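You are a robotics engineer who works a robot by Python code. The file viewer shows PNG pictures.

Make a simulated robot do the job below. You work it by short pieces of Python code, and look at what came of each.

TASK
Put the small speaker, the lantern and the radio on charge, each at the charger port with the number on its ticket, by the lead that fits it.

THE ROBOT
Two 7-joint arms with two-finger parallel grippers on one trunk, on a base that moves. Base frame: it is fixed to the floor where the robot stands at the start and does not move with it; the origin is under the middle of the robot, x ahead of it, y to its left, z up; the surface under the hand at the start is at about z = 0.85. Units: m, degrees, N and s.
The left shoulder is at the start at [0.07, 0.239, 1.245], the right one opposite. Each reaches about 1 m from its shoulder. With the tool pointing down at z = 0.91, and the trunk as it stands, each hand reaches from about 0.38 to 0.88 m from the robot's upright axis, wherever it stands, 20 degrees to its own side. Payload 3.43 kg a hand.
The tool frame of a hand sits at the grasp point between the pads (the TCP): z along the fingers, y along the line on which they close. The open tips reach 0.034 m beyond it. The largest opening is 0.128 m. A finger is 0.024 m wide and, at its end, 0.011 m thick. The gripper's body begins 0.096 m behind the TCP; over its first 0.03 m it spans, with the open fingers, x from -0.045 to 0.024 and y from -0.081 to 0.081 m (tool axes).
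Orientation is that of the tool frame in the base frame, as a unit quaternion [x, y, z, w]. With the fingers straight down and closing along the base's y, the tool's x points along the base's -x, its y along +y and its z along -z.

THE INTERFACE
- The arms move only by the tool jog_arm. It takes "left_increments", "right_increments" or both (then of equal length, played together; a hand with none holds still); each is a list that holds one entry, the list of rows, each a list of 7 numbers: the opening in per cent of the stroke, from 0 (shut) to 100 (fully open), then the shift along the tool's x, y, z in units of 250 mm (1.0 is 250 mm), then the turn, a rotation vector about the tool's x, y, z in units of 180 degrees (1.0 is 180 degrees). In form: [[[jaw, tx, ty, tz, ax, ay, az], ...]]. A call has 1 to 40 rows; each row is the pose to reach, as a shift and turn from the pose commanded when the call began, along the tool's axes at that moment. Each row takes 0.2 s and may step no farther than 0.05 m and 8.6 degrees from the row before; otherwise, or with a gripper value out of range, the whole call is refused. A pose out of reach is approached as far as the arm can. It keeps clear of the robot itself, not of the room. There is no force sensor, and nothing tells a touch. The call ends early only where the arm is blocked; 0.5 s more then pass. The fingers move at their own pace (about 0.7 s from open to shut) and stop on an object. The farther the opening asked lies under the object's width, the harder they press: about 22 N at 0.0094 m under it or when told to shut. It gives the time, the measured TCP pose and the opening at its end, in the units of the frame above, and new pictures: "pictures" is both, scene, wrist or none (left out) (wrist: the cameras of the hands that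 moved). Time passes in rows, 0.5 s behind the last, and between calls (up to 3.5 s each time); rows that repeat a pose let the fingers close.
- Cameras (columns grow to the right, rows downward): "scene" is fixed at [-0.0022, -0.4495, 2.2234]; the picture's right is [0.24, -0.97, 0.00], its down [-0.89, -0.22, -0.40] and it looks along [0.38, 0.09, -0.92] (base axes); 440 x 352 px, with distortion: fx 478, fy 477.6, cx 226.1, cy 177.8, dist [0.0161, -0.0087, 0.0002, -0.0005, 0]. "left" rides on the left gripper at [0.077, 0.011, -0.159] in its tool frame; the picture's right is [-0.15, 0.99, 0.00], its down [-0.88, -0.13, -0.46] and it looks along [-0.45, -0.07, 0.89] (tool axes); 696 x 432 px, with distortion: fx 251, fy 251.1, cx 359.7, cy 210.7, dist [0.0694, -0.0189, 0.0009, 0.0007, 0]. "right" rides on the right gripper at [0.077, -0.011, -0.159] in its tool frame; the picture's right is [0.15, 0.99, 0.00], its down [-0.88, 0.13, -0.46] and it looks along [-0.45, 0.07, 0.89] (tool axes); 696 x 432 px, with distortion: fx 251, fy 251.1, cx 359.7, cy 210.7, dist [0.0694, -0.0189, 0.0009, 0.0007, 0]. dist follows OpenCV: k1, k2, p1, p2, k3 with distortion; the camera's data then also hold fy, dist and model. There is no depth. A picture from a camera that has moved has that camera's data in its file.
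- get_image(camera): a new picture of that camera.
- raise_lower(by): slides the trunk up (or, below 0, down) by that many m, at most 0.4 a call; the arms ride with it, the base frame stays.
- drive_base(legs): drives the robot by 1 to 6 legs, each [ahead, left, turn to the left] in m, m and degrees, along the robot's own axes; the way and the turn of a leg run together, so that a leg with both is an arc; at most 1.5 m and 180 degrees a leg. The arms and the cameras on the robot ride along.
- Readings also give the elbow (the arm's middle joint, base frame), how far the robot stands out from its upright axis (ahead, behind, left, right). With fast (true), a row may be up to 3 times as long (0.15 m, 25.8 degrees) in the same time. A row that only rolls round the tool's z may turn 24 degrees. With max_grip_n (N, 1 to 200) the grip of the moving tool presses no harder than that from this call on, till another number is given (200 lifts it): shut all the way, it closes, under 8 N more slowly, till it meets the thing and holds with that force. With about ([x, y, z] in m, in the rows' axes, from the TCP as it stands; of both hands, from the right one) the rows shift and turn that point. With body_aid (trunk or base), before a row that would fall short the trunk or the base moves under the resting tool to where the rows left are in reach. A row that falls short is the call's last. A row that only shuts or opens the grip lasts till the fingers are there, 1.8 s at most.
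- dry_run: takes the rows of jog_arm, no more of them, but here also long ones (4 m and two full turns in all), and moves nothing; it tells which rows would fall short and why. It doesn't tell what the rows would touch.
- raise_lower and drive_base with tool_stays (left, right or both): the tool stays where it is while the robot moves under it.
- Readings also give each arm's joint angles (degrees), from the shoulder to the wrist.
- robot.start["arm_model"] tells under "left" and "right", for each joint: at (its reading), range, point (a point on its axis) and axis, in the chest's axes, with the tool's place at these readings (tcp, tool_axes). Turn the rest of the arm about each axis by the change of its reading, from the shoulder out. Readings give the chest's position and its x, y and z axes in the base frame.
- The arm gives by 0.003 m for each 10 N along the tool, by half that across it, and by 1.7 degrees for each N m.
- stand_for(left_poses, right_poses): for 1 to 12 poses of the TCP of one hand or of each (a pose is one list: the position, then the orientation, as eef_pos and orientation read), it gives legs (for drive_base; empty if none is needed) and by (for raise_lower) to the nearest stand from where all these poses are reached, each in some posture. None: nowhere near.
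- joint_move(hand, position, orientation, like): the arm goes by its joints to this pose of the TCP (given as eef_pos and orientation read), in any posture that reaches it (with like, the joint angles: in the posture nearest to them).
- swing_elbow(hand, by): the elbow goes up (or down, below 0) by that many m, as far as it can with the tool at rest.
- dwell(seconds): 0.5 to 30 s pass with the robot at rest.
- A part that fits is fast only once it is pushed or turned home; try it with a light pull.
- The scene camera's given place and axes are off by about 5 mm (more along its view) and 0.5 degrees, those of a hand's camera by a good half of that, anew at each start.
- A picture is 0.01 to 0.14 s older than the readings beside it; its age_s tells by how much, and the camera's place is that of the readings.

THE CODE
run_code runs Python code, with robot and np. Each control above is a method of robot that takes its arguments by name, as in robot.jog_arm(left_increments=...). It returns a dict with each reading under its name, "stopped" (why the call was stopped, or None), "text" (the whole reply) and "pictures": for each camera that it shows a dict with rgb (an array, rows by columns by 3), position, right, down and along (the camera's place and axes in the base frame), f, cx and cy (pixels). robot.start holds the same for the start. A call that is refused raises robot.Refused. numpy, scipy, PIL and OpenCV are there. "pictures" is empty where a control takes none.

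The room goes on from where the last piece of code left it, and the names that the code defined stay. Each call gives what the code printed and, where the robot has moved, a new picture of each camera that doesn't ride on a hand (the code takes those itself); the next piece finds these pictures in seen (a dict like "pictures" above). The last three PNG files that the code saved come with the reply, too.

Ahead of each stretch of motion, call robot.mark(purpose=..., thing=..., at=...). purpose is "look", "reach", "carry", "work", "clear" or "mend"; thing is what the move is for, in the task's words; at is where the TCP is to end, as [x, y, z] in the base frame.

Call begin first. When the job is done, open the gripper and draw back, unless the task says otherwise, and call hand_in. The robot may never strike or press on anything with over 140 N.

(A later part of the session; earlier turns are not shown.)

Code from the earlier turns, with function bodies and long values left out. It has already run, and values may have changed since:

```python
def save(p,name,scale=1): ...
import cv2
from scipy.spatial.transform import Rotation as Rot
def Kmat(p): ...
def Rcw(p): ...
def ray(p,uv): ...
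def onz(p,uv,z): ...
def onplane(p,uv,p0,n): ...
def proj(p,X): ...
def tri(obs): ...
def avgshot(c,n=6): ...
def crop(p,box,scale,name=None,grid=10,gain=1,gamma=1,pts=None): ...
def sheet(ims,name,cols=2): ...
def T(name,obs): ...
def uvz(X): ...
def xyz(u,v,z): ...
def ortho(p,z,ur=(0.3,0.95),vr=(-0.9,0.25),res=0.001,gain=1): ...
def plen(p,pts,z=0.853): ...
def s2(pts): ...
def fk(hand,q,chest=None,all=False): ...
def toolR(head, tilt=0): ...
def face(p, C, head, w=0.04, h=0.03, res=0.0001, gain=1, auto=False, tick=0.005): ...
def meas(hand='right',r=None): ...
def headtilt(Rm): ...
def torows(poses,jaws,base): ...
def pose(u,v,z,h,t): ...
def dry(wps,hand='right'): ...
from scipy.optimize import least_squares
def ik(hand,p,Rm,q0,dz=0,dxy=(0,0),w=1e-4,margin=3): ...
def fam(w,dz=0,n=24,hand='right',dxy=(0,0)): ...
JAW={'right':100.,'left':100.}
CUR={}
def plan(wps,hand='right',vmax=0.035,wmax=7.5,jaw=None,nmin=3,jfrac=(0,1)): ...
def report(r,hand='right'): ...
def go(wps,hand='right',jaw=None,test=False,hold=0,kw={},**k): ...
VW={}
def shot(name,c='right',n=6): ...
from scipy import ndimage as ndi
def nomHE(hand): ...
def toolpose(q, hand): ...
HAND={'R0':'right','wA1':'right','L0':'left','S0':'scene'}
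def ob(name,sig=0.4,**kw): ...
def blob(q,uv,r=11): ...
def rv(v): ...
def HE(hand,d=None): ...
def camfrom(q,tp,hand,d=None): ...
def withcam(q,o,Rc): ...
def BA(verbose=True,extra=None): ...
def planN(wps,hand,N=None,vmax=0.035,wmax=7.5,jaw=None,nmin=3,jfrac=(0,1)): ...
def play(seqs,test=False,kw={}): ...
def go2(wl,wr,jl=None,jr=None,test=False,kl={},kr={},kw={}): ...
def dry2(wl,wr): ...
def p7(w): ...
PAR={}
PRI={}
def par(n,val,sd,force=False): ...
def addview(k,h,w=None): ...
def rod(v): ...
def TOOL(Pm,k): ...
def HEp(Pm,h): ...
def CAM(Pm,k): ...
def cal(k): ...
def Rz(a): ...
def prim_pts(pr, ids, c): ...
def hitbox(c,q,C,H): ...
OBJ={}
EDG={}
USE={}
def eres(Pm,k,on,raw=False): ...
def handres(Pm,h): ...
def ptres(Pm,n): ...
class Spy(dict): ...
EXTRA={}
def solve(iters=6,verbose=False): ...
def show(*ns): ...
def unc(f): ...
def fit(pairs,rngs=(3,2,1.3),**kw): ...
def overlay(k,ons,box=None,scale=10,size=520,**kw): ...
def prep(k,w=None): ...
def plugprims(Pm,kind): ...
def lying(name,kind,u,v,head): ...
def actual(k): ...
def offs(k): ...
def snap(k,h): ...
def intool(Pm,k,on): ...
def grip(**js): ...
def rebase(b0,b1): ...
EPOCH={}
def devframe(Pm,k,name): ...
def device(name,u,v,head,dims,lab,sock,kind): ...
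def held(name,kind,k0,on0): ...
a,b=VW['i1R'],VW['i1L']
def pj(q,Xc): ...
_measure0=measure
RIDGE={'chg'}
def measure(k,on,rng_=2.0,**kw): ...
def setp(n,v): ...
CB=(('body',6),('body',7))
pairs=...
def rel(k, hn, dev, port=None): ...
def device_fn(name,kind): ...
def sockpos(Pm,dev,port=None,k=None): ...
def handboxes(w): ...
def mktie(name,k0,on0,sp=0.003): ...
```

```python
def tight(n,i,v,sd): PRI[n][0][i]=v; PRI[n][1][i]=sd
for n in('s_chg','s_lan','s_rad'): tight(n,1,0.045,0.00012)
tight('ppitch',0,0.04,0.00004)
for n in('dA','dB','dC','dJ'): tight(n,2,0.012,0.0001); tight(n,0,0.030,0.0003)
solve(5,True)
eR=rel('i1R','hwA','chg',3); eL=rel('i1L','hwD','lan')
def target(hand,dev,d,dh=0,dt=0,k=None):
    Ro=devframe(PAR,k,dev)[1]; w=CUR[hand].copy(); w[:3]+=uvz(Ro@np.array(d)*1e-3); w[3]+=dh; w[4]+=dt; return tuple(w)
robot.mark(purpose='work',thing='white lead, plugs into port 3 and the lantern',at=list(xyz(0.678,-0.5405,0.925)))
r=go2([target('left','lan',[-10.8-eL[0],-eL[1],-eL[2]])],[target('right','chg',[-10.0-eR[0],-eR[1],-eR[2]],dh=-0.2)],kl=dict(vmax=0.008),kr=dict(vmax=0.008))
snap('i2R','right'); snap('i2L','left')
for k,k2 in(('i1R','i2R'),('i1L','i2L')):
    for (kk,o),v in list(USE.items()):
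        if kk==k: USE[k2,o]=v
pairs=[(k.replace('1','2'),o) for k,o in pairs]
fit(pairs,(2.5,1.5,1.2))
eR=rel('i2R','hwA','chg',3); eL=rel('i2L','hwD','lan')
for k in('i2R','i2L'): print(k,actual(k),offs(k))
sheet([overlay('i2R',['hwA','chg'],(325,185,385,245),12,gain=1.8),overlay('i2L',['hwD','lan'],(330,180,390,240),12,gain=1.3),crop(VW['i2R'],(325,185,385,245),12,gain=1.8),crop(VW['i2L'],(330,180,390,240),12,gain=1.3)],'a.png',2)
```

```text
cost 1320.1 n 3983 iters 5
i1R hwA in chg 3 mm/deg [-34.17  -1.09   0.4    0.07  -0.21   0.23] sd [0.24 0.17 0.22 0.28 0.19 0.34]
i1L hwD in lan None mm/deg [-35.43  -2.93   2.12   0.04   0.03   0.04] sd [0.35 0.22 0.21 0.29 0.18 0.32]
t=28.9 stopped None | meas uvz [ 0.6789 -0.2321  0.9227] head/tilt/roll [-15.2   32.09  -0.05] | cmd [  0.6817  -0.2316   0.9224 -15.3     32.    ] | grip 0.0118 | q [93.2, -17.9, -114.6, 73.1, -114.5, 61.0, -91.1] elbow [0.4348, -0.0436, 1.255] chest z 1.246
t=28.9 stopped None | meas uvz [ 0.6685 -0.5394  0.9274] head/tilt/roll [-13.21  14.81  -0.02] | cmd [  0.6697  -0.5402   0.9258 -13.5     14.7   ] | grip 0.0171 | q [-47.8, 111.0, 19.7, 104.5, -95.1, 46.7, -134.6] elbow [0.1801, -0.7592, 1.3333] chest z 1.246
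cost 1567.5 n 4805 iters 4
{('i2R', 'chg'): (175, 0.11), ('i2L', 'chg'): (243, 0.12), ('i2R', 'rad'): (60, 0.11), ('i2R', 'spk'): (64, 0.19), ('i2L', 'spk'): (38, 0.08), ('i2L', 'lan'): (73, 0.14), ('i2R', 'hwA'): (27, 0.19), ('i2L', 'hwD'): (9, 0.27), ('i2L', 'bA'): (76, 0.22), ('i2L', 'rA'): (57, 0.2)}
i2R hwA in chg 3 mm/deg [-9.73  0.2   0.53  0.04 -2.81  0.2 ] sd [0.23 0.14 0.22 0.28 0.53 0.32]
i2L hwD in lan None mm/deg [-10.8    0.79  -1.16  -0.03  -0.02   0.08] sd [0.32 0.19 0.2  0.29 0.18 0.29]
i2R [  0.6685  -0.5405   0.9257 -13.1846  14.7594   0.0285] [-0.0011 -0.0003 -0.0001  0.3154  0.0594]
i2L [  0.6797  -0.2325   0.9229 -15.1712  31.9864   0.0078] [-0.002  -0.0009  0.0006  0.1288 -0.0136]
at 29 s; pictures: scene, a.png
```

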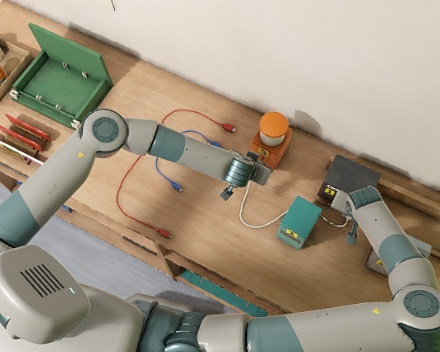

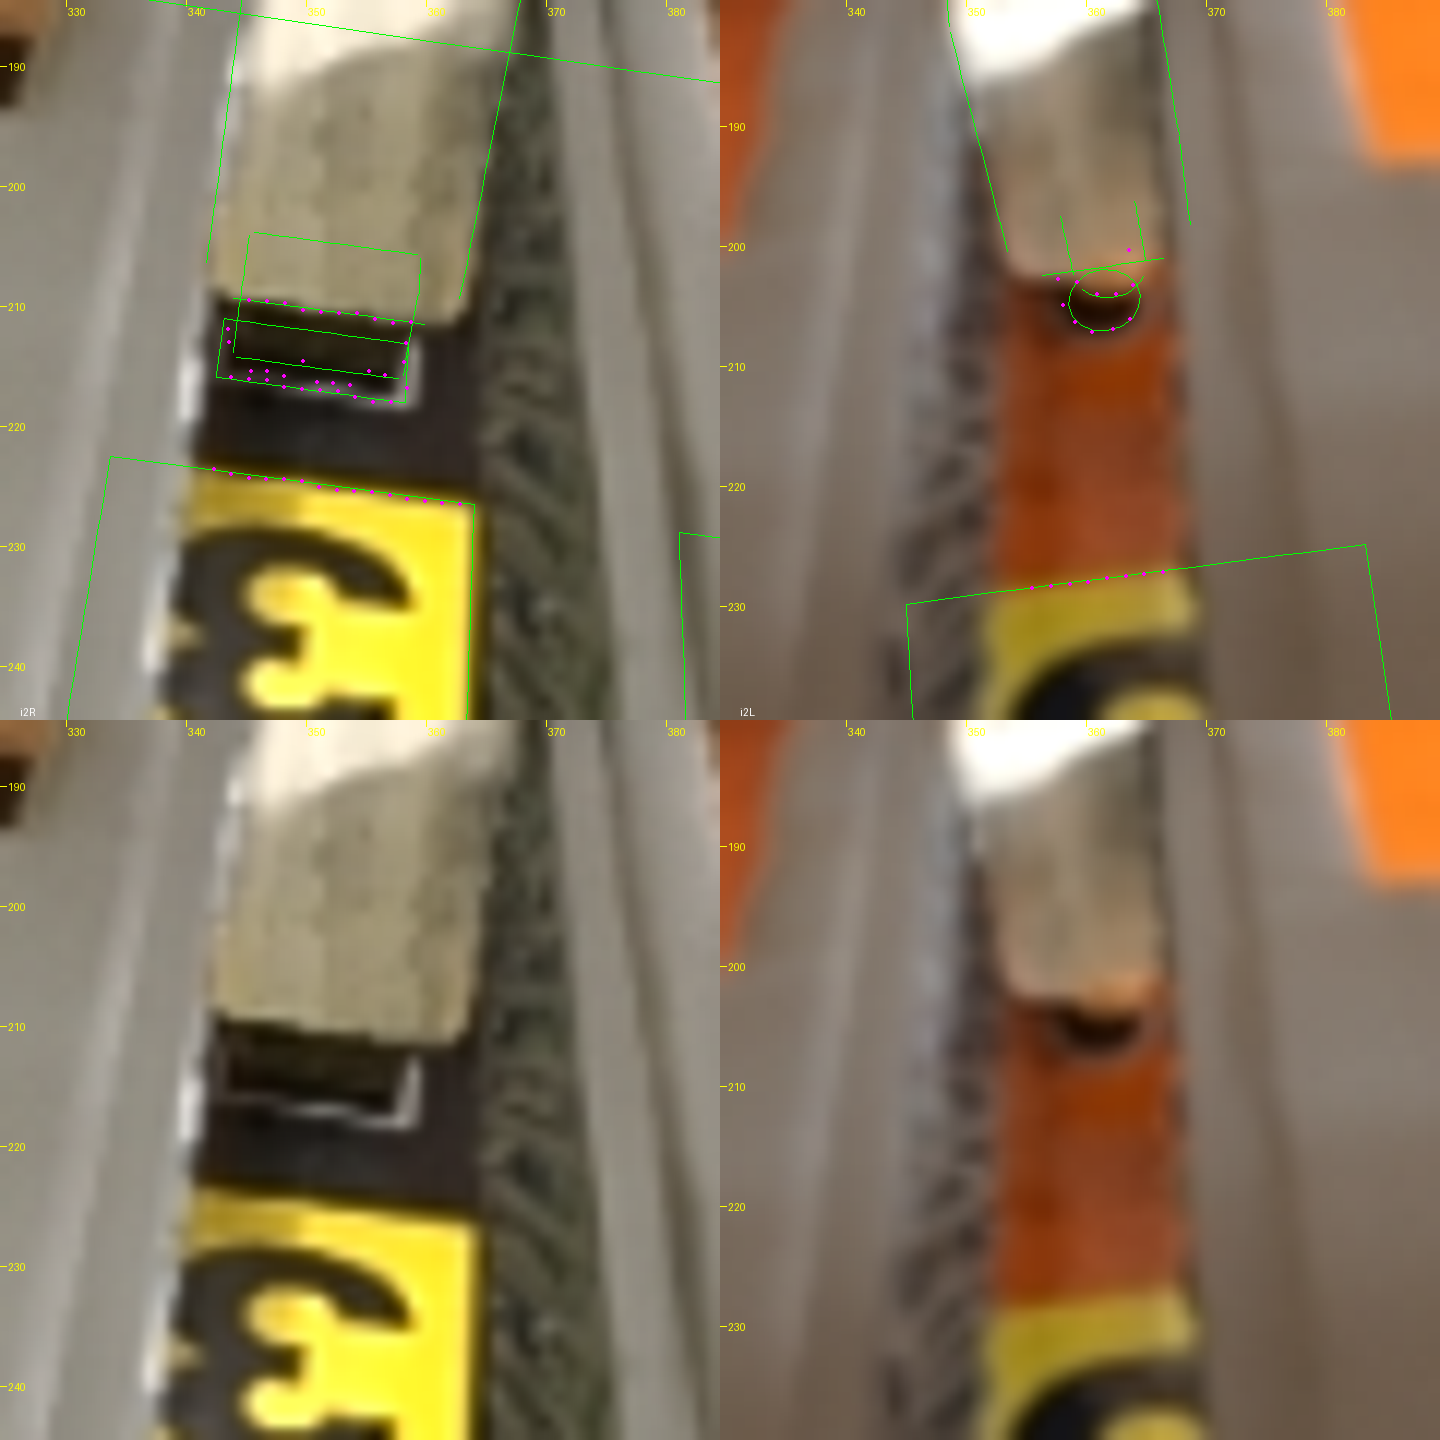

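```python
del EDG['i2R','hwA']; del EDG['i2L','hwD']
PAR['h_hwA'][3:]=0
USE['i2R','chg']=(CB+(('sock3',3),('sock3',1)),('spk','hwA','rad'))
solve(6)
fit([('i2R','chg'),('i2L','lan')],(1.2,1.2))
eR=rel('i2R','hwA','chg',3); eL=rel('i2L','hwD','lan'); rel('i1R','hwA','chg',3); rel('i1L','hwD','lan')
for k in('i2R','i2L'): print(k,actual(k),offs(k))
show('h_hwA','h_hwD','dA','dB','ztab')
for k in('i2R','i2L'):
    q=robot.get_image(camera=HAND[k])['pictures'][HAND[k]]; print(q['position']-VW[k]['position'])
sheet([overlay('i2R',['hwA','chg'],(335,195,370,230),20,gain=2.5),overlay('i2L',['hwD','lan'],(343,188,378,223),20,gain=1.5)],'a.png',2)
```

```text
cost 1549.0 n 4769 iters 1
{('i2R', 'chg'): (175, 0.11), ('i2L', 'lan'): (73, 0.14)}
i2R hwA in chg 3 mm/deg [-9.84  0.36  0.5   0.05 -0.2   0.19] sd [0.23 0.16 0.21 0.28 0.19 0.34]
i2L hwD in lan None mm/deg [-10.69   0.81  -1.12  -0.    -0.04   0.08] sd [0.34 0.21 0.21 0.29 0.18 0.32]
i1R hwA in chg 3 mm/deg [-33.99  -1.02   0.4    0.1   -0.19   0.21] sd [0.23 0.16 0.21 0.28 0.19 0.34]
i1L hwD in lan None mm/deg [-35.42  -2.86   2.16   0.01   0.04   0.01] sd [0.34 0.21 0.21 0.29 0.18 0.32]
i2R [  0.6685  -0.5405   0.9257 -13.184   14.7589   0.0284] [-0.0012 -0.0003 -0.0001  0.316   0.0589]
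i2L [  0.6797  -0.2325   0.9229 -15.1701  31.9868   0.007 ] [-0.002  -0.0009  0.0006  0.1299 -0.0132]
h_hwA [-18.12  -0.08  36.92   0.4   -1.72  -0.62] sd [0.2  0.15 0.39 4.92 3.23 5.79]
h_hwD [-11.73  -0.08  42.65  -0.19   0.89   0.26] sd [0.27 0.19 0.42 4.99 3.07 5.32]
dA [30.28 17.97 11.91  7.57 12.43  4.38] sd [0.1  0.05 0.07 0.1  0.12 0.15]
dB [30.35 13.15 12.11  8.11  5.5   5.5 ] sd [0.16 0.07 0.08 0.22 0.   0.  ]
ztab [849.16] sd [0.35]
[0. 0. 0.]
[0. 0. 0.]
at 29 s; pictures: a.png
```

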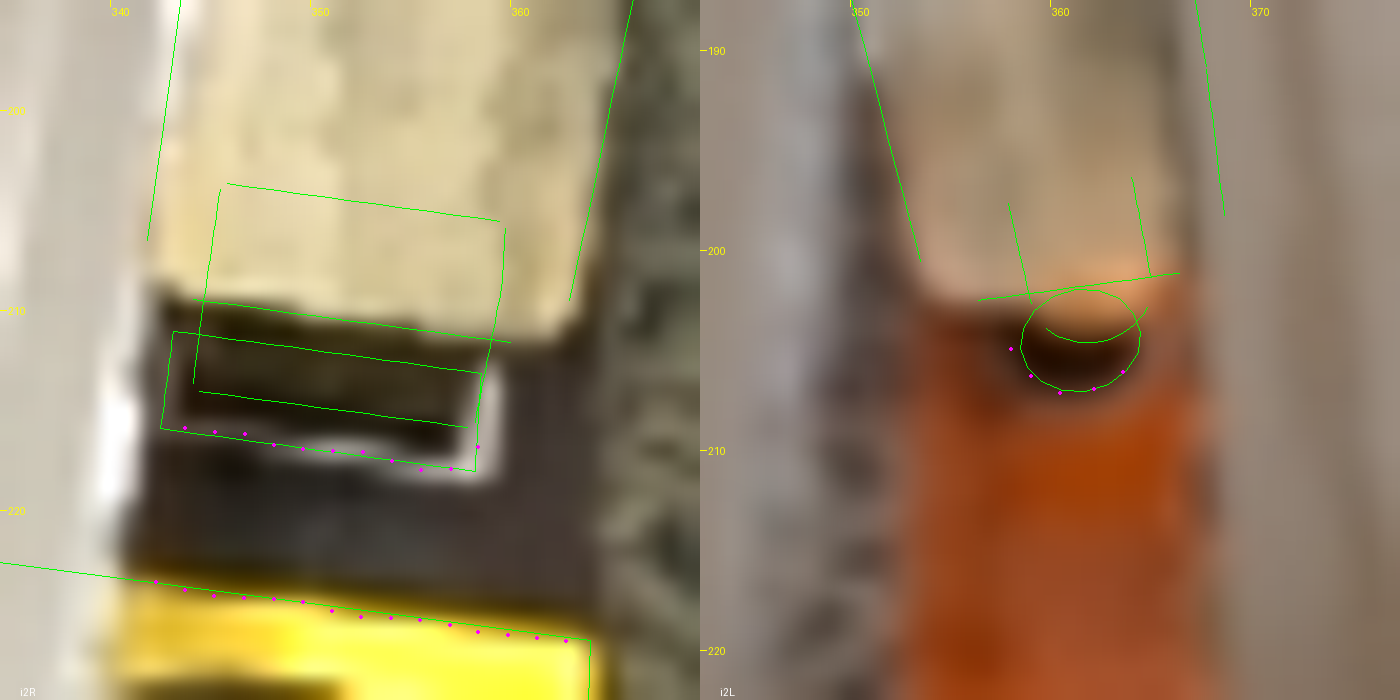

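```python
def pushseq(hand,dev,steps,k=None):
    return np.array([target(hand,dev,d,k=k) for d in steps]),np.full(len(steps),JAW[hand])
sR=[[dx,-0.33,-0.45] for dx in(0.4,1.0,2.0,3.4,4.6,5.1)]
sL=[[dx,-0.75,0.95] for dx in(0.4,1.1,2.2,3.7,5.0,5.7)]
r=play({'left':pushseq('left','lan',sL),'right':pushseq('right','chg',sR)})
snap('i3R','right'); snap('i3L','left')
def like(k2,k,**over):
    out=[]
    for (kk,o),v in list(USE.items()):
        if kk==k and not o.startswith('h'): USE[k2,o]=over.get(o,v); out.append((k2,o))
    return out
def epoch(k,dev,name,src=None,sd=(.004,.002,.03)):
    if name not in PAR: par(name,PAR[src or 'p_'+dev],sd)
    EPOCH[k,dev]=name
epoch('i3L','lan','p_lan3')
pairs=like('i3R','i2R',chg=(CB+('sock3',),('spk','hwA','rad')))+like('i3L','i2L',lan=(('sock',),('hwD',)))
fit(pairs,(2.5,1.5,1.2))
eR=rel('i3R','hwA','chg',3); eL=rel('i3L','hwD','lan'); show('p_lan','p_lan3')
for k in('i3R','i3L'): print(k,actual(k),offs(k))
sheet([overlay('i3R',['hwA','chg'],(325,165,385,245),9,gain=1.8),overlay('i3L',['hwD','lan'],(330,160,390,240),9,gain=1.3),crop(VW['i3R'],(325,165,385,245),9,gain=1.8),crop(VW['i3L'],(330,160,390,240),9,gain=1.3)],'a.png',2)
```

```text
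t=30.5 stopped None | meas uvz [ 0.6841 -0.2331  0.9247] head/tilt/roll [-15.31  31.62  -0.08] | cmd [  0.6874  -0.2325   0.9233 -15.3     32.    ] | grip 0.0118 | q [93.0, -18.2, -114.3, 71.5, -113.4, 60.9, -92.9] elbow [0.4334, -0.0475, 1.2573] chest z 1.2455
t=30.5 stopped None | meas uvz [ 0.6723 -0.5405  0.9256] head/tilt/roll [-13.07  14.45   0.04] | cmd [  0.6748  -0.5405   0.9253 -13.5     14.7   ] | grip 0.0171 | q [-48.9, 111.9, 20.2, 103.3, -93.9, 46.3, -135.3] elbow [0.186, -0.7554, 1.3322] chest z 1.2455
cost 1769.3 n 5578 iters 1
{('i3R', 'chg'): (181, 0.1), ('i3R', 'rad'): (58, 0.1), ('i3R', 'spk'): (60, 0.25), ('i3L', 'chg'): (270, 0.11), ('i3L', 'spk'): (36, 0.06), ('i3L', 'lan'): (72, 0.2), ('i3L', 'bA'): (77, 0.16), ('i3L', 'rA'): (55, 0.17)}
i3R hwA in chg 3 mm/deg [-6.01 -0.11 -0.64 -0.    0.08  0.17] sd [0.22 0.16 0.21 0.28 0.19 0.34]
i3L hwD in lan None mm/deg [-7.06 -0.05  0.35  0.03  0.33 -0.09] sd [0.36 0.25 0.21 0.29 0.18 0.45]
p_lan [ 722.89 -234.39 -265.86] sd [0.21 0.18 1.39]
p_lan3 [ 723.17 -234.56 -263.88] sd [0.24 0.21 5.85]
i3R [  0.6725  -0.541    0.9247 -13.1864  14.4741  -0.0315] [-0.0022 -0.0005 -0.0006  0.3136 -0.2259]
i3L [  0.6838  -0.2336   0.9246 -15.2451  31.6121   0.0376] [-0.0036 -0.0011  0.0013  0.0549 -0.3879]
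at 31 s; pictures: scene, a.png
```

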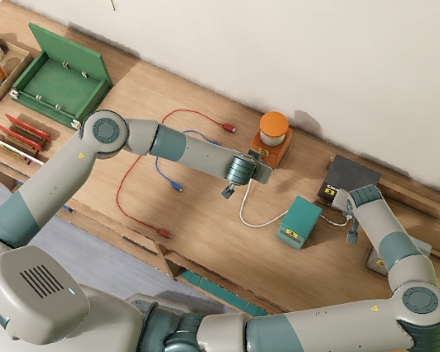

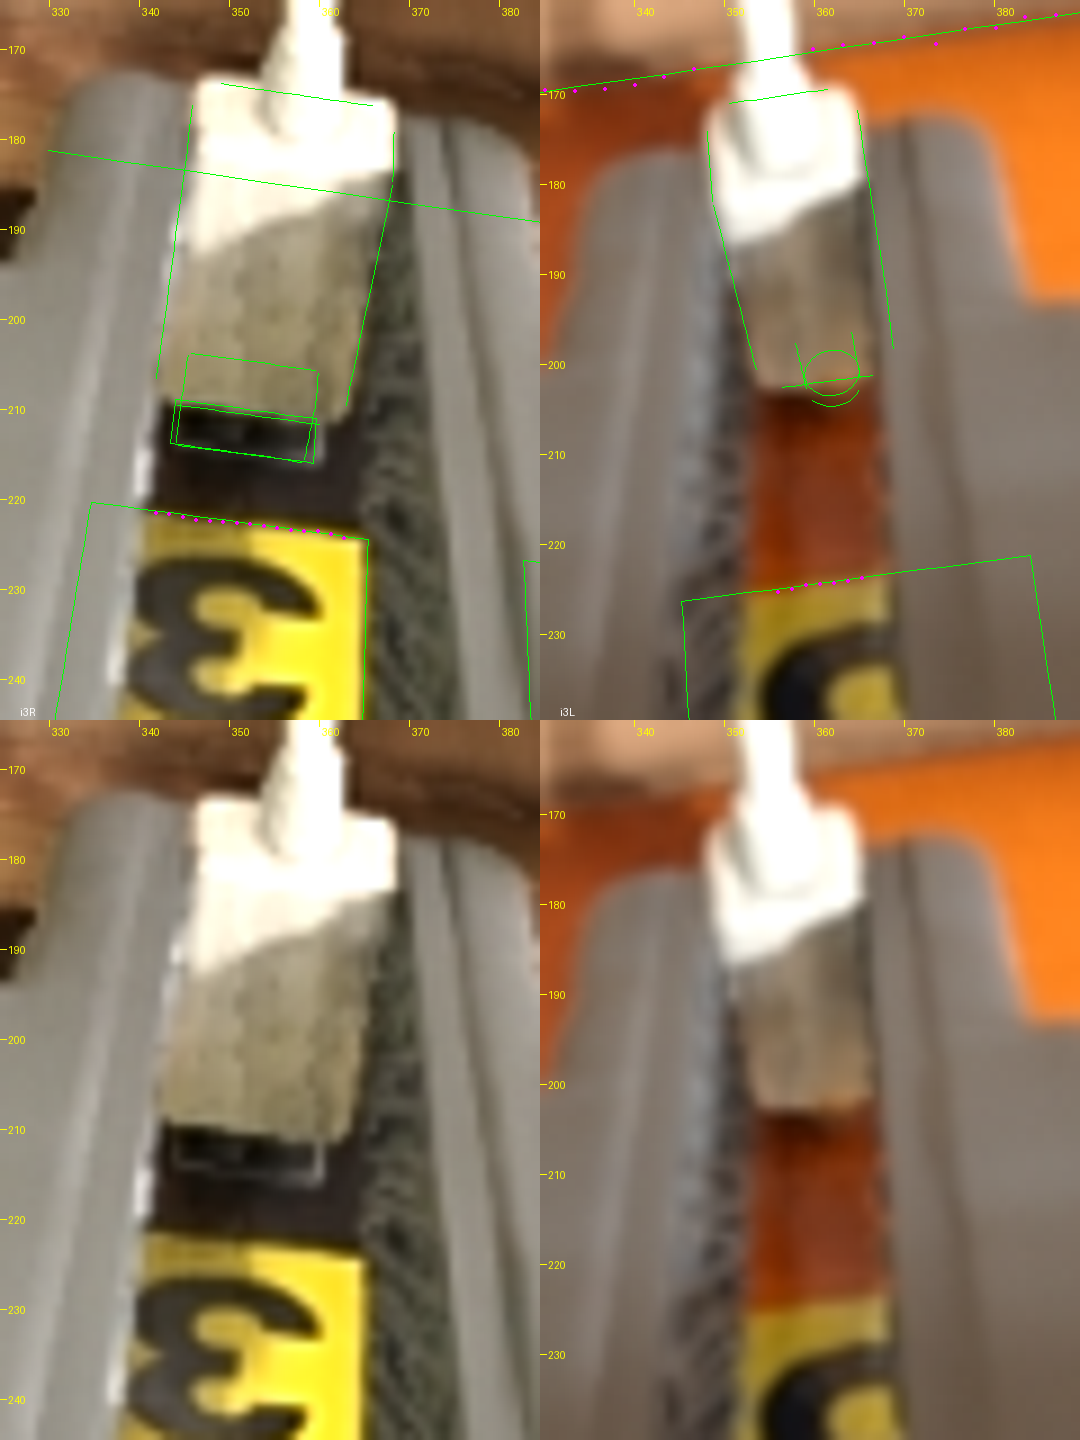

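```python
sR=[[dx,0,0.3] for dx in(0.8,1.9,3.0,4.0)]
sL=[[dx,0,-0.2] for dx in(0.8,1.9,3.0,4.0)]
r=play({'left':pushseq('left','lan',sL),'right':pushseq('right','chg',sR)})
snap('i4R','right'); snap('i4L','left')
epoch('i4L','lan','p_lan4')
pairs=like('i4R','i3R')+like('i4L','i3L')
fit(pairs,(3.5,2.5,1.5,1.2))
eR=rel('i4R','hwA','chg',3); eL=rel('i4L','hwD','lan'); show('p_lan','p_lan4')
for k in('i4R','i4L'): print(k,actual(k),offs(k))
sheet([overlay('i4R',['hwA','chg'],(325,165,385,245),9,gain=1.8),overlay('i4L',['hwD','lan'],(330,160,390,240),9,gain=1.3)],'a.png',2)
```

```text
t=31.6 stopped None | meas uvz [ 0.6888 -0.2349  0.9254] head/tilt/roll [-15.31  31.62  -0.08] | cmd [  0.6914  -0.2326   0.9231 -15.3     32.    ] | grip 0.0118 | q [92.7, -18.5, -114.3, 70.2, -113.0, 60.6, -93.9] elbow [0.4347, -0.049, 1.2525] chest z 1.2455
t=31.6 stopped None | meas uvz [ 0.6743 -0.5413  0.9246] head/tilt/roll [-13.17  14.21   0.14] | cmd [  0.6788  -0.5404   0.9256 -13.5     14.7   ] | grip 0.0171 | q [-49.3, 112.3, 20.4, 102.5, -92.7, 46.2, -136.3] elbow [0.187, -0.7546, 1.3367] chest z 1.2455
cost 2002.6 n 6392 iters 4
{('i4R', 'chg'): (184, 0.12), ('i4R', 'rad'): (58, 0.1), ('i4R', 'spk'): (60, 0.23), ('i4L', 'chg'): (274, 0.11), ('i4L', 'spk'): (33, 0.09), ('i4L', 'lan'): (68, 0.34), ('i4L', 'bA'): (79, 0.19), ('i4L', 'rA'): (58, 0.14)}
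i4R hwA in chg 3 mm/deg [-4.26  0.01 -0.6   0.11  0.38  0.2 ] sd [0.22 0.17 0.21 0.28 0.19 0.34]
i4L hwD in lan None mm/deg [-5.25  1.38  0.3   0.03  0.34 -5.06] sd [0.37 0.26 0.21 0.29 0.18 0.56]
p_lan [ 722.9  -234.4  -266.05] sd [0.2  0.17 1.38]
p_lan4 [ 725.29 -236.27 -177.61] sd [0.26 0.21 8.21]
i4R [  0.6744  -0.541    0.9248 -13.166   14.1662   0.0805] [-0.0043 -0.0006 -0.0008  0.334  -0.5338]
i4L [  0.6876  -0.2343   0.9246 -15.2834  31.6081   0.0309] [-0.0037 -0.0017  0.0015  0.0166 -0.3919]
at 32 s; pictures: scene, a.png
```

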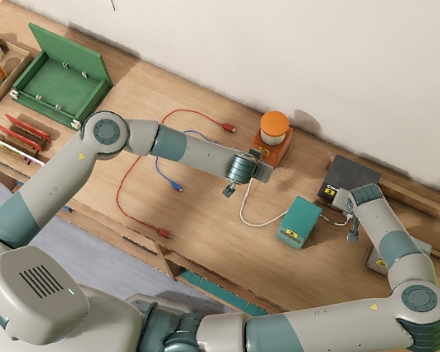

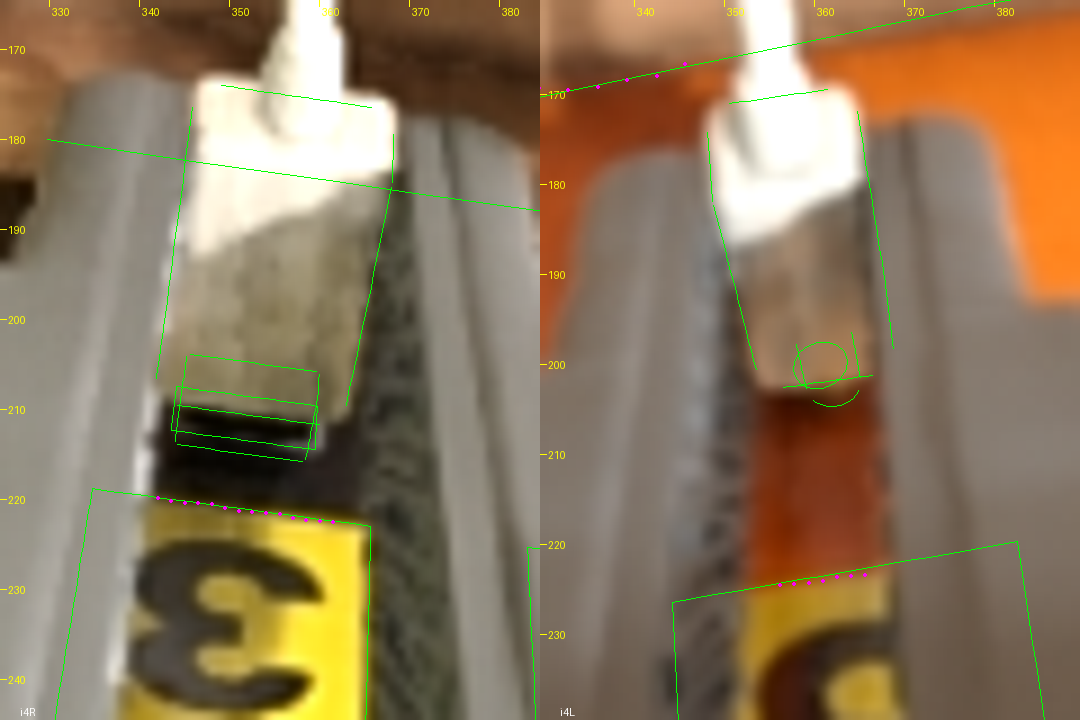

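```python
PRI['p_lan4'][1][:]=[.01,.01,.2]
fit([('i4L','lan')],(5,3,2,1.2)); show('p_lan','p_lan4'); eL=rel('i4L','hwD','lan')
s4=snap('S4','scene'); epoch('S4','lan','p_lan4')
sheet([overlay('i3L',['hwD','lan'],(300,145,450,295),5,gain=1.3),overlay('i4L',['hwD','lan'],(300,145,450,295),5,gain=1.3),overlay('S4',['lan'],(235,100,305,175),10),crop(VW['i4R'],(510,240,696,380),4)],'a.png',2)
```

```text
cost 1983.6 n 6397 iters 1
{('i4L', 'lan'): (73, 0.16)}
p_lan [ 722.92 -234.4  -265.95] sd [0.2  0.17 1.38]
p_lan4 [ 726.38 -235.23 -266.65] sd [0.24 0.2  5.93]
i4L hwD in lan None mm/deg [-6.45 -0.14  0.35  0.02  0.35  0.04] sd [0.36 0.25 0.21 0.29 0.18 0.46]
at 32 s; pictures: a.png
```

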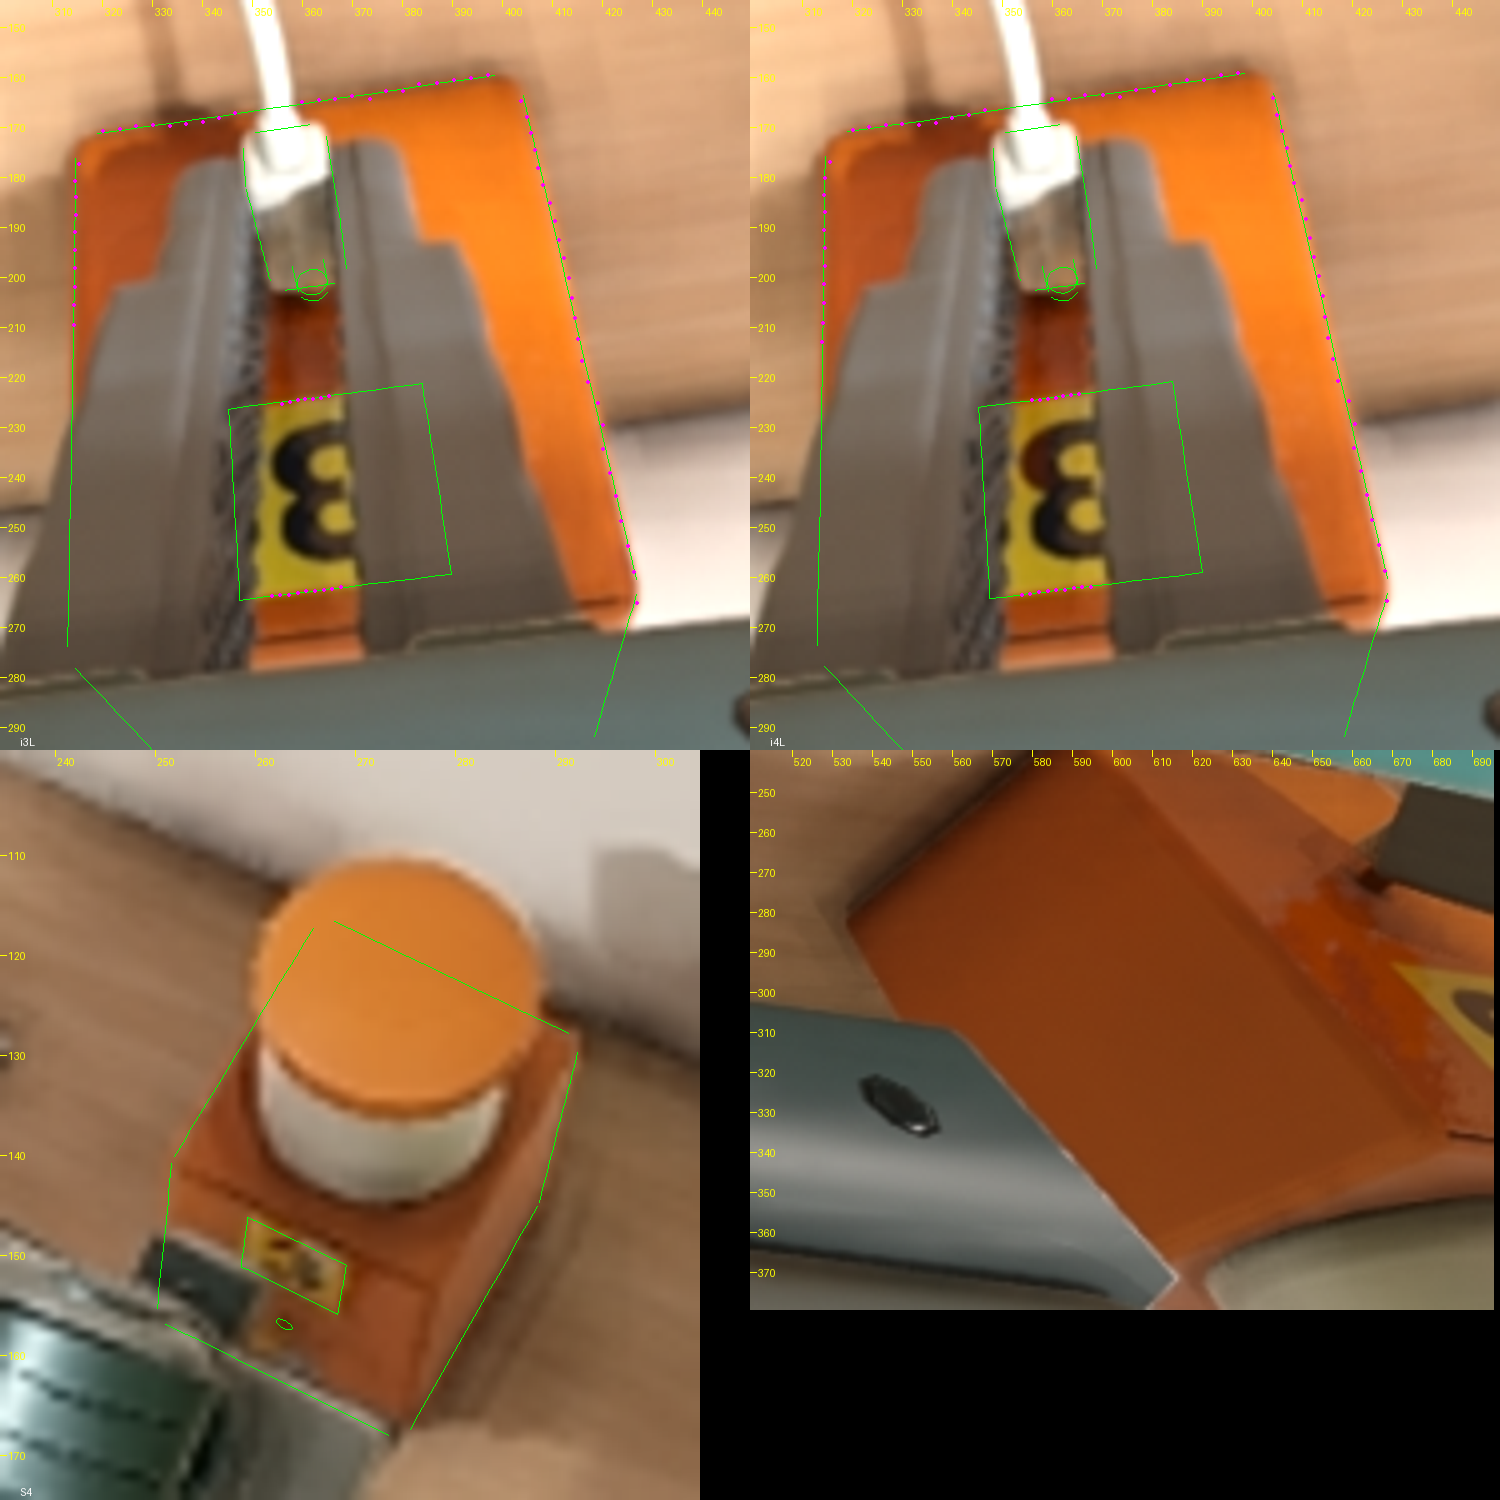

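```python
robot.mark(purpose='work',thing='white lead, plug into port 3',at=list(xyz(0.679,-0.5405,0.925)))
sR=[[dx,0,dz] for dx,dz in((0.9,.1),(2.1,.2),(3.4,.3),(4.5,.3))]
r=play({'right':pushseq('right','chg',sR)})
snap('i5R','right')
pairs=like('i5R','i4R')
# start the fit from the measured pose of the view before
fit(pairs,(3,2,1.5,1.2))
eR=rel('i5R','hwA','chg',3); print(actual('i5R'),offs('i5R'))
sheet([overlay('i5R',['hwA','chg'],(325,165,385,245),9,gain=1.8),overlay('i5R',['chg'],(400,180,490,280),7,gain=1.8)],'a.png',2)
```

```text
t=32.8 stopped None | meas uvz [ 0.6795 -0.5413  0.9266] head/tilt/roll [-13.22  14.13  -0.21] | cmd [  0.6833  -0.5404   0.9259 -13.5     14.7   ] | grip 0.0171 | q [-50.0, 113.0, 20.8, 101.6, -92.0, 45.9, -136.7] elbow [0.1929, -0.7533, 1.3336] chest z 1.2455
cost 2121.9 n 6710 iters 1
{('i5R', 'chg'): (199, 0.16), ('i5R', 'rad'): (57, 0.14), ('i5R', 'spk'): (57, 0.19)}
i5R hwA in chg 3 mm/deg [ 0.17 -0.08 -0.58 -0.11  0.56  0.09] sd [0.22 0.17 0.21 0.28 0.19 0.34]
[  0.6791  -0.5409   0.925  -13.2372  13.9898  -0.1381] [-0.0042 -0.0006 -0.001   0.2628 -0.7102]
at 33 s; pictures: scene, a.png
```

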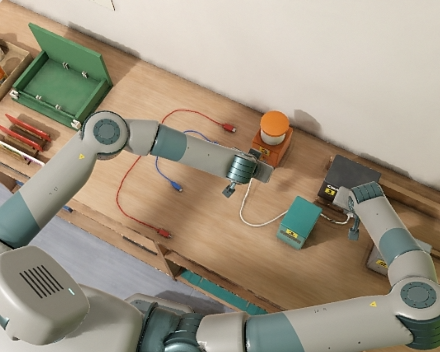

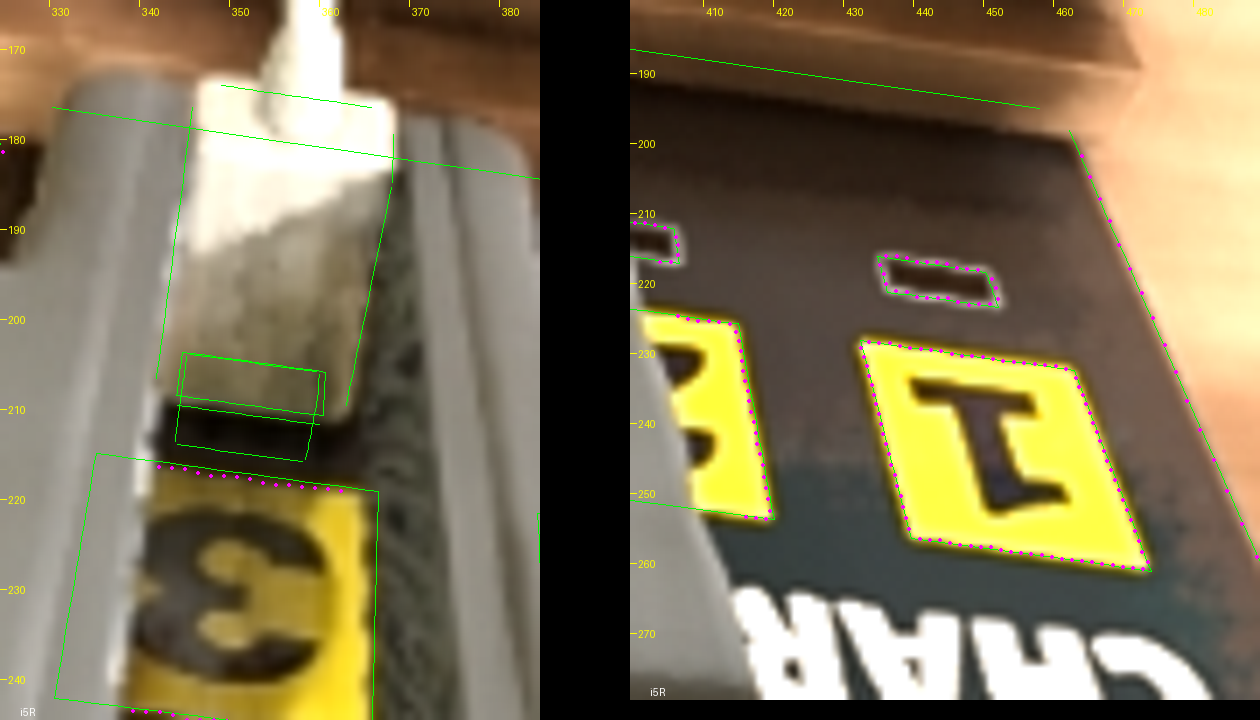

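```python
r=play({'right':pushseq('right','chg',[[0.8,0,0],[1.6,0,0]])})
snap('i6R','right'); pairs=like('i6R','i5R'); fit(pairs,(3,2,1.2))
eR=rel('i6R','hwA','chg',3); print(actual('i6R'),offs('i6R'))
def shift(ka,kb,box):
    # sub-pixel shift of a patch between two pictures of one camera
    x0,y0,x1,y1=box; A=np.asarray(VW[ka]['rgb'],np.float32).mean(2)[y0:y1,x0:x1]; B=np.asarray(VW[kb]['rgb'],np.float32).mean(2)[y0:y1,x0:x1]
    w=np.eye(2,3,dtype=np.float32)
    try: cc,w=cv2.findTransformECC(A,B,w,cv2.MOTION_TRANSLATION,(3,100,1e-6),None,1)
    except Exception as e: return None
    return np.round(w[:,2],2),round(cc,3)
for k in('i2R','i3R','i4R','i5R','i6R'): print(k,shift('i2R',k,(342,168,372,186)))
sheet([overlay('i6R',['hwA','chg'],(325,165,385,245),9,gain=1.8),crop(VW['i6R'],(325,165,385,245),9,gain=1.8)],'a.png',2)
```

```text
t=33.4 stopped None | meas uvz [ 0.6801 -0.5402  0.926 ] head/tilt/roll [-13.09  14.01  -0.13] | cmd [  0.6849  -0.5403   0.9259 -13.5     14.7   ] | grip 0.0171 | q [-50.2, 113.1, 21.0, 101.3, -91.4, 45.9, -137.2] elbow [0.1957, -0.7533, 1.3379] chest z 1.2455
cost 2255.1 n 7023 iters 2
{('i6R', 'chg'): (200, 0.16), ('i6R', 'rad'): (56, 0.17), ('i6R', 'spk'): (57, 0.23)}
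i6R hwA in chg 3 mm/deg [ 1.2  -0.19 -0.51 -0.01  0.64  0.19] sd [0.22 0.17 0.21 0.28 0.19 0.34]
[  0.6803  -0.5412   0.9251 -13.1159  13.9089  -0.0441] [-0.0046 -0.0008 -0.0009  0.3841 -0.7911]
i2R (array([-0.,  0.], dtype=float32), 1.0)
i3R (array([-0.01, -0.04], dtype=float32), 0.995)
i4R (array([-0.02, -0.08], dtype=float32), 0.992)
i5R (array([-0.02, -0.08], dtype=float32), 0.987)
i6R (array([ 0.01, -0.15], dtype=float32), 0.984)
at 33 s; pictures: scene, a.png
```

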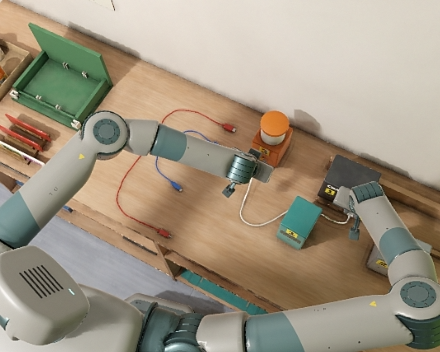

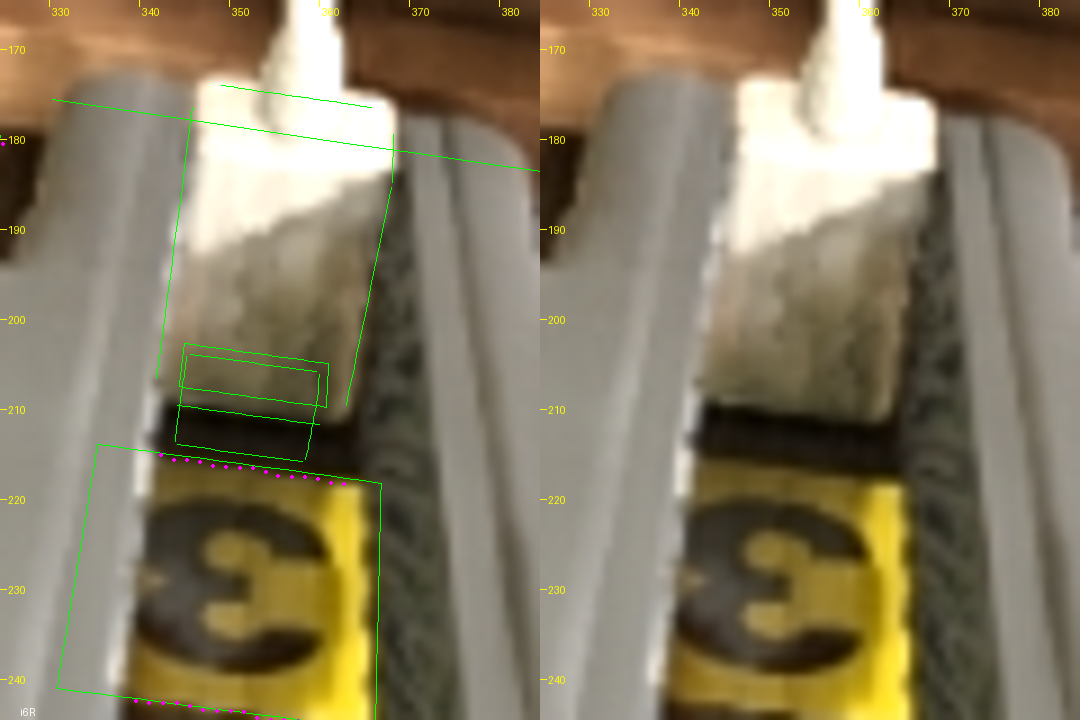

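```python
r=play({'right':pushseq('right','chg',[[0.7,0,0],[1.5,0,0],[2.0,0,0]])})
snap('i7R','right'); pairs=like('i7R','i6R')
for k in('i5R','i6R','i7R'): epoch(k,'chg','p_chg'+k,sd=(.002,.0005,.005))
fit(pairs+[('i5R','chg'),('i6R','chg')],(3,2,1.2))
for k in('i5R','i6R','i7R'): rel(k,'hwA','chg',3); show('p_chg'+k); print(offs(k))
for k in('i4R','i5R','i6R','i7R'): print(k,'plug',shift('i2R',k,(342,168,372,186)),'label1',shift('i5R',k,(428,212,478,266)),'spk',shift('i5R',k,(480,60,540,140)))
sheet([overlay('i7R',['hwA','chg'],(325,165,385,245),9,gain=1.8),crop(VW['i7R'],(325,165,385,245),9,gain=1.8),crop(avgshot('left'),(0,180,240,360),3)],'a.png',2)
```

```text
t=34.0 stopped None | meas uvz [ 0.6803 -0.5402  0.9261] head/tilt/roll [-13.21  13.89  -0.13] | cmd [  0.6869  -0.5403   0.9259 -13.5     14.7   ] | grip 0.0171 | q [-50.4, 113.4, 21.0, 101.0, -91.0, 45.9, -137.5] elbow [0.1933, -0.7485, 1.3371] chest z 1.2456
cost 2228.8 n 7335 iters 1
{('i7R', 'chg'): (201, 0.11), ('i7R', 'rad'): (56, 0.12), ('i7R', 'spk'): (57, 0.24), ('i5R', 'chg'): (197, 0.09), ('i6R', 'chg'): (200, 0.09)}
i5R hwA in chg 3 mm/deg [-0.31 -0.06 -0.49 -0.07  0.47 -0.25] sd [0.24 0.17 0.22 0.28 0.19 0.34]
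p_chgi5R [ 705.37 -500.69 -227.12] sd [0.24 0.17 1.09]
[-0.0041 -0.0007 -0.0009  0.261  -0.6082]
i6R hwA in chg 3 mm/deg [ 0.81 -0.14 -0.46  0.01  0.57 -0.12] sd [0.24 0.18 0.22 0.28 0.19 0.34]
p_chgi6R [ 705.37 -500.7  -227.32] sd [0.24 0.17 1.1 ]
[-0.0045 -0.0009 -0.0008  0.3763 -0.7097]
i7R hwA in chg 3 mm/deg [ 0.7  -0.21 -0.34 -0.04  0.76 -0.19] sd [0.24 0.17 0.22 0.28 0.19 0.34]
p_chgi7R [ 705.55 -500.63 -227.59] sd [0.24 0.17 1.1 ]
[-0.0063 -0.0009 -0.0006  0.2946 -0.9054]
i4R plug (array([-0.02, -0.08], dtype=float32), 0.992) label1 (array([-2.11,  3.62], dtype=float32), 0.987) spk (array([ 1.07, -2.15], dtype=float32), 0.903)
i5R plug (array([-0.02, -0.08], dtype=float32), 0.987) label1 (array([ 0., -0.], dtype=float32), 1.0) spk (array([0., 0.], dtype=float32), 1.0)
i6R plug (array([ 0.01, -0.15], dtype=float32), 0.984) label1 (array([ 0.59, -0.92], dtype=float32), 0.995) spk (array([ 0.93, -1.39], dtype=float32), 0.966)
i7R plug (array([-0.02, -0.12], dtype=float32), 0.984) label1 (array([ 0.68, -1.01], dtype=float32), 0.995) spk (array([ 0.84, -1.56], dtype=float32), 0.985)
at 34 s; pictures: scene, a.png
```

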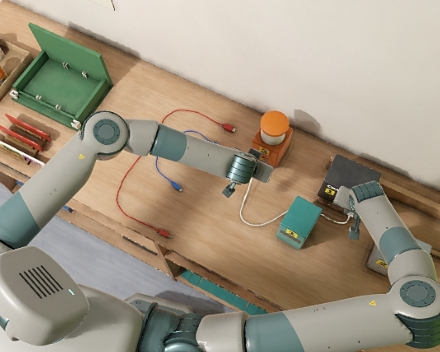

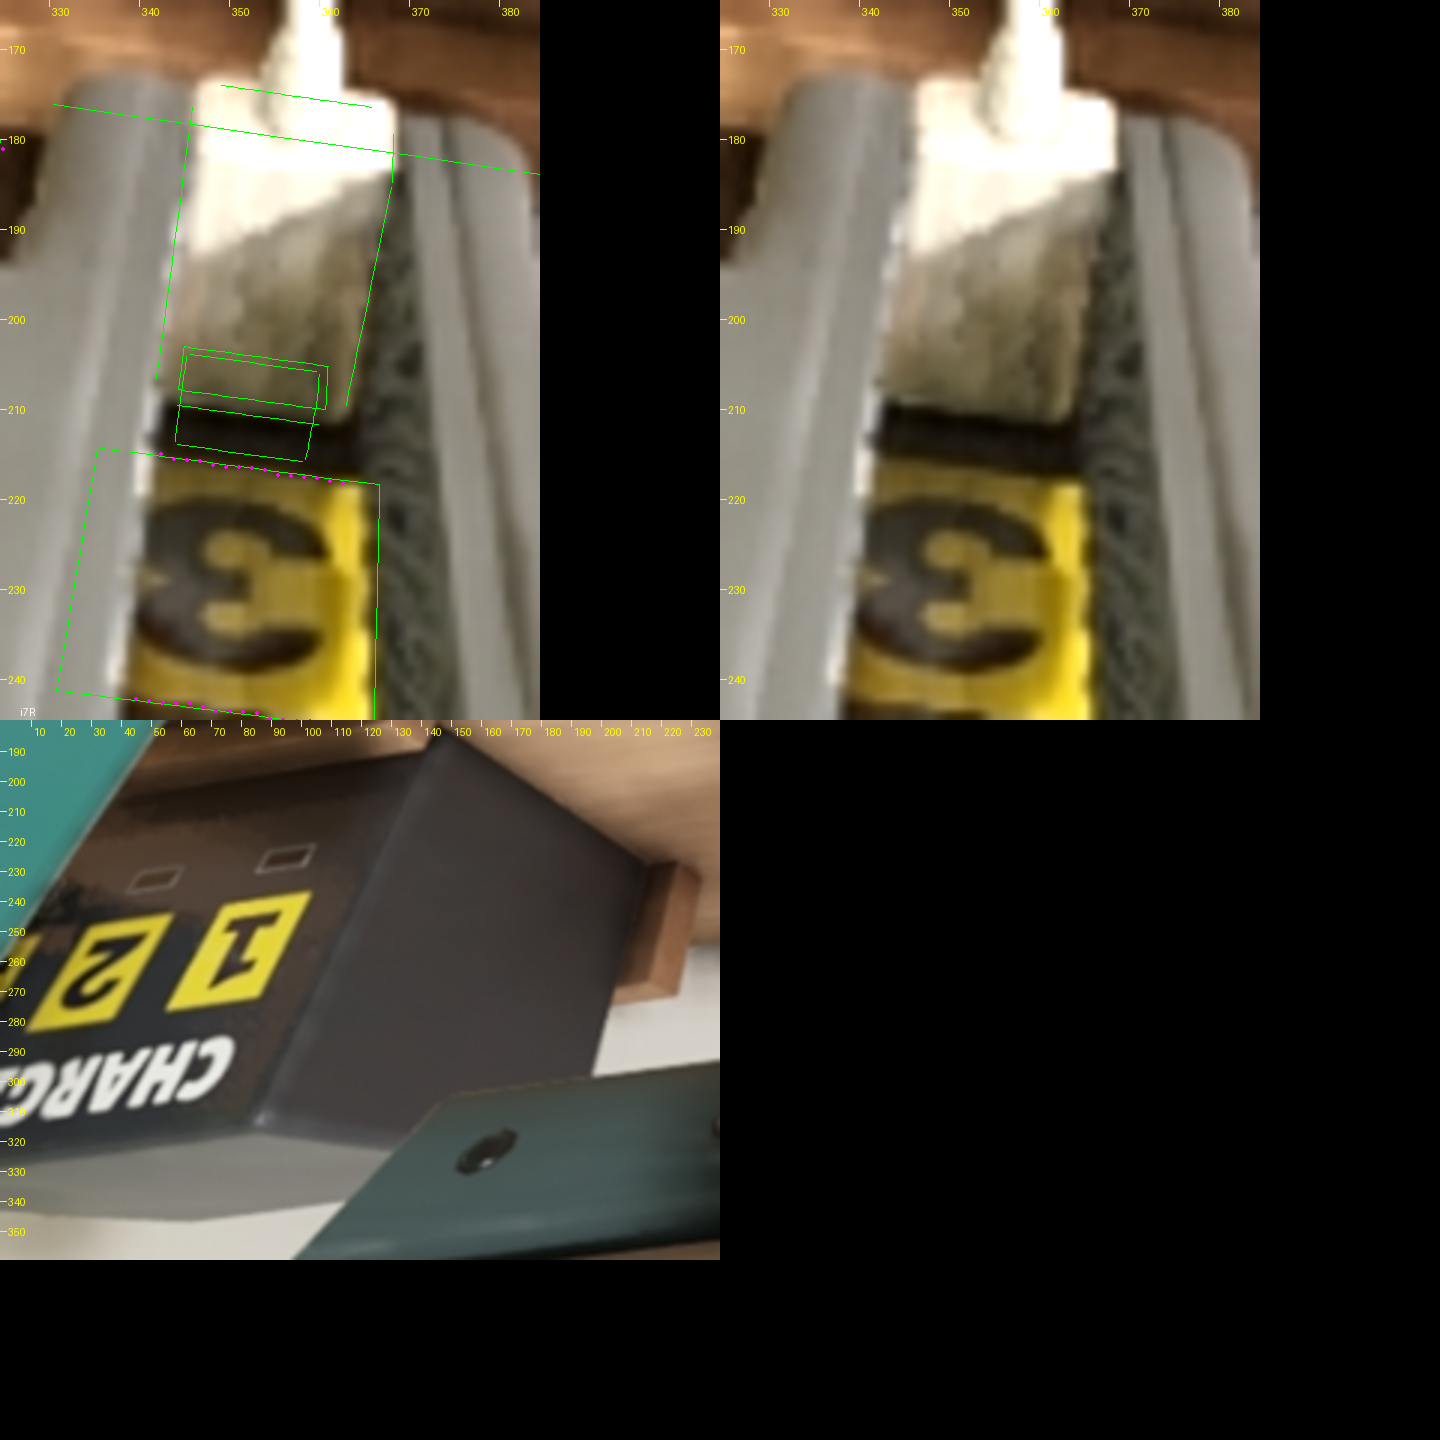

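```python
r=play({'right':pushseq('right','chg',[[-1.8,0,-.1],[-4.2,0,-.3],[-6.0,0,-.4],[-6.6,0,-.4]])})
snap('i8R','right'); pairs=like('i8R','i7R'); epoch('i8R','chg','p_chgi8R',src='p_chgi7R',sd=(.002,.0005,.005))
fit(pairs,(3,2,1.2)); rel('i8R','hwA','chg',3); show('p_chgi8R'); print(offs('i8R'))
print('plug',shift('i2R','i8R',(342,168,372,186)),'label1',shift('i7R','i8R',(428,212,478,266)))
# lantern cap: centre and height from its outline in three pictures
def capfit():
    pts={'L0':[(99.5,245.5),(118,230.5),(155.5,254),(134,269.7),(110,262),(143,238)],'c2L':[(225,266),(300.5,262),(262,278.3),(240,275),(285,275)],'c1L':[(58.5,255),(177.5,260),(120,277.3),(85,272),(155,275)]}
    def f(x):
        a=np.linspace(0,2*np.pi,720); C=xyz(x[0],x[1],x[2])+x[3]*np.c_[np.cos(a),np.sin(a),0*a]; r=[]
        for k,ps in pts.items():
            uv=proj(cal(k),C); r+=[np.linalg.norm(uv-p,axis=1).min() for p in ps]
        return r
    s=least_squares(f,[0.773,-0.236,1.04,0.039],x_scale=0.001); print(s.x,np.round(s.fun,1))
capfit()
c=cal('c1R'); print('wall foot',[uvz(onz(c,p,0.849)) for p in[(620,27),(560,100),(497,190)]])
```

```text
t=35.1 stopped None | meas uvz [ 0.6798 -0.5401  0.9257] head/tilt/roll [-13.22  14.71  -0.15] | cmd [  0.6803  -0.5404   0.9255 -13.5     14.7   ] | grip 0.0171 | q [-49.5, 112.7, 20.5, 102.2, -93.0, 45.7, -136.0] elbow [0.1902, -0.7541, 1.3351] chest z 1.245
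cost 2302.5 n 7648 iters 1
{('i8R', 'chg'): (201, 0.09), ('i8R', 'rad'): (56, 0.1), ('i8R', 'spk'): (56, 0.23)}
i8R hwA in chg 3 mm/deg [ 0.8  -0.19 -0.46 -0.08 -0.1  -0.19] sd [0.24 0.17 0.22 0.28 0.19 0.34]
p_chgi8R [ 705.4  -500.7  -227.27] sd [0.24 0.16 1.1 ]
[-0.0003 -0.0008 -0.0007  0.3089 -0.04  ]
plug (array([-0.05, -0.14], dtype=float32), 0.985) label1 (array([-0.2 ,  0.38], dtype=float32), 0.978)
[ 0.7701 -0.2316  1.03    0.0427] [0.1 0.3 0.6 1.2 0.5 1.  0.7 1.4 0.2 0.4 2.2 0.9 0.7 1.9 2.4 1. ]
wall foot [array([ 0.8936, -0.2834,  0.849 ]), array([ 0.8891, -0.3542,  0.849 ]), array([ 0.8961, -0.4887,  0.849 ])]
at 35 s; pictures: scene
```

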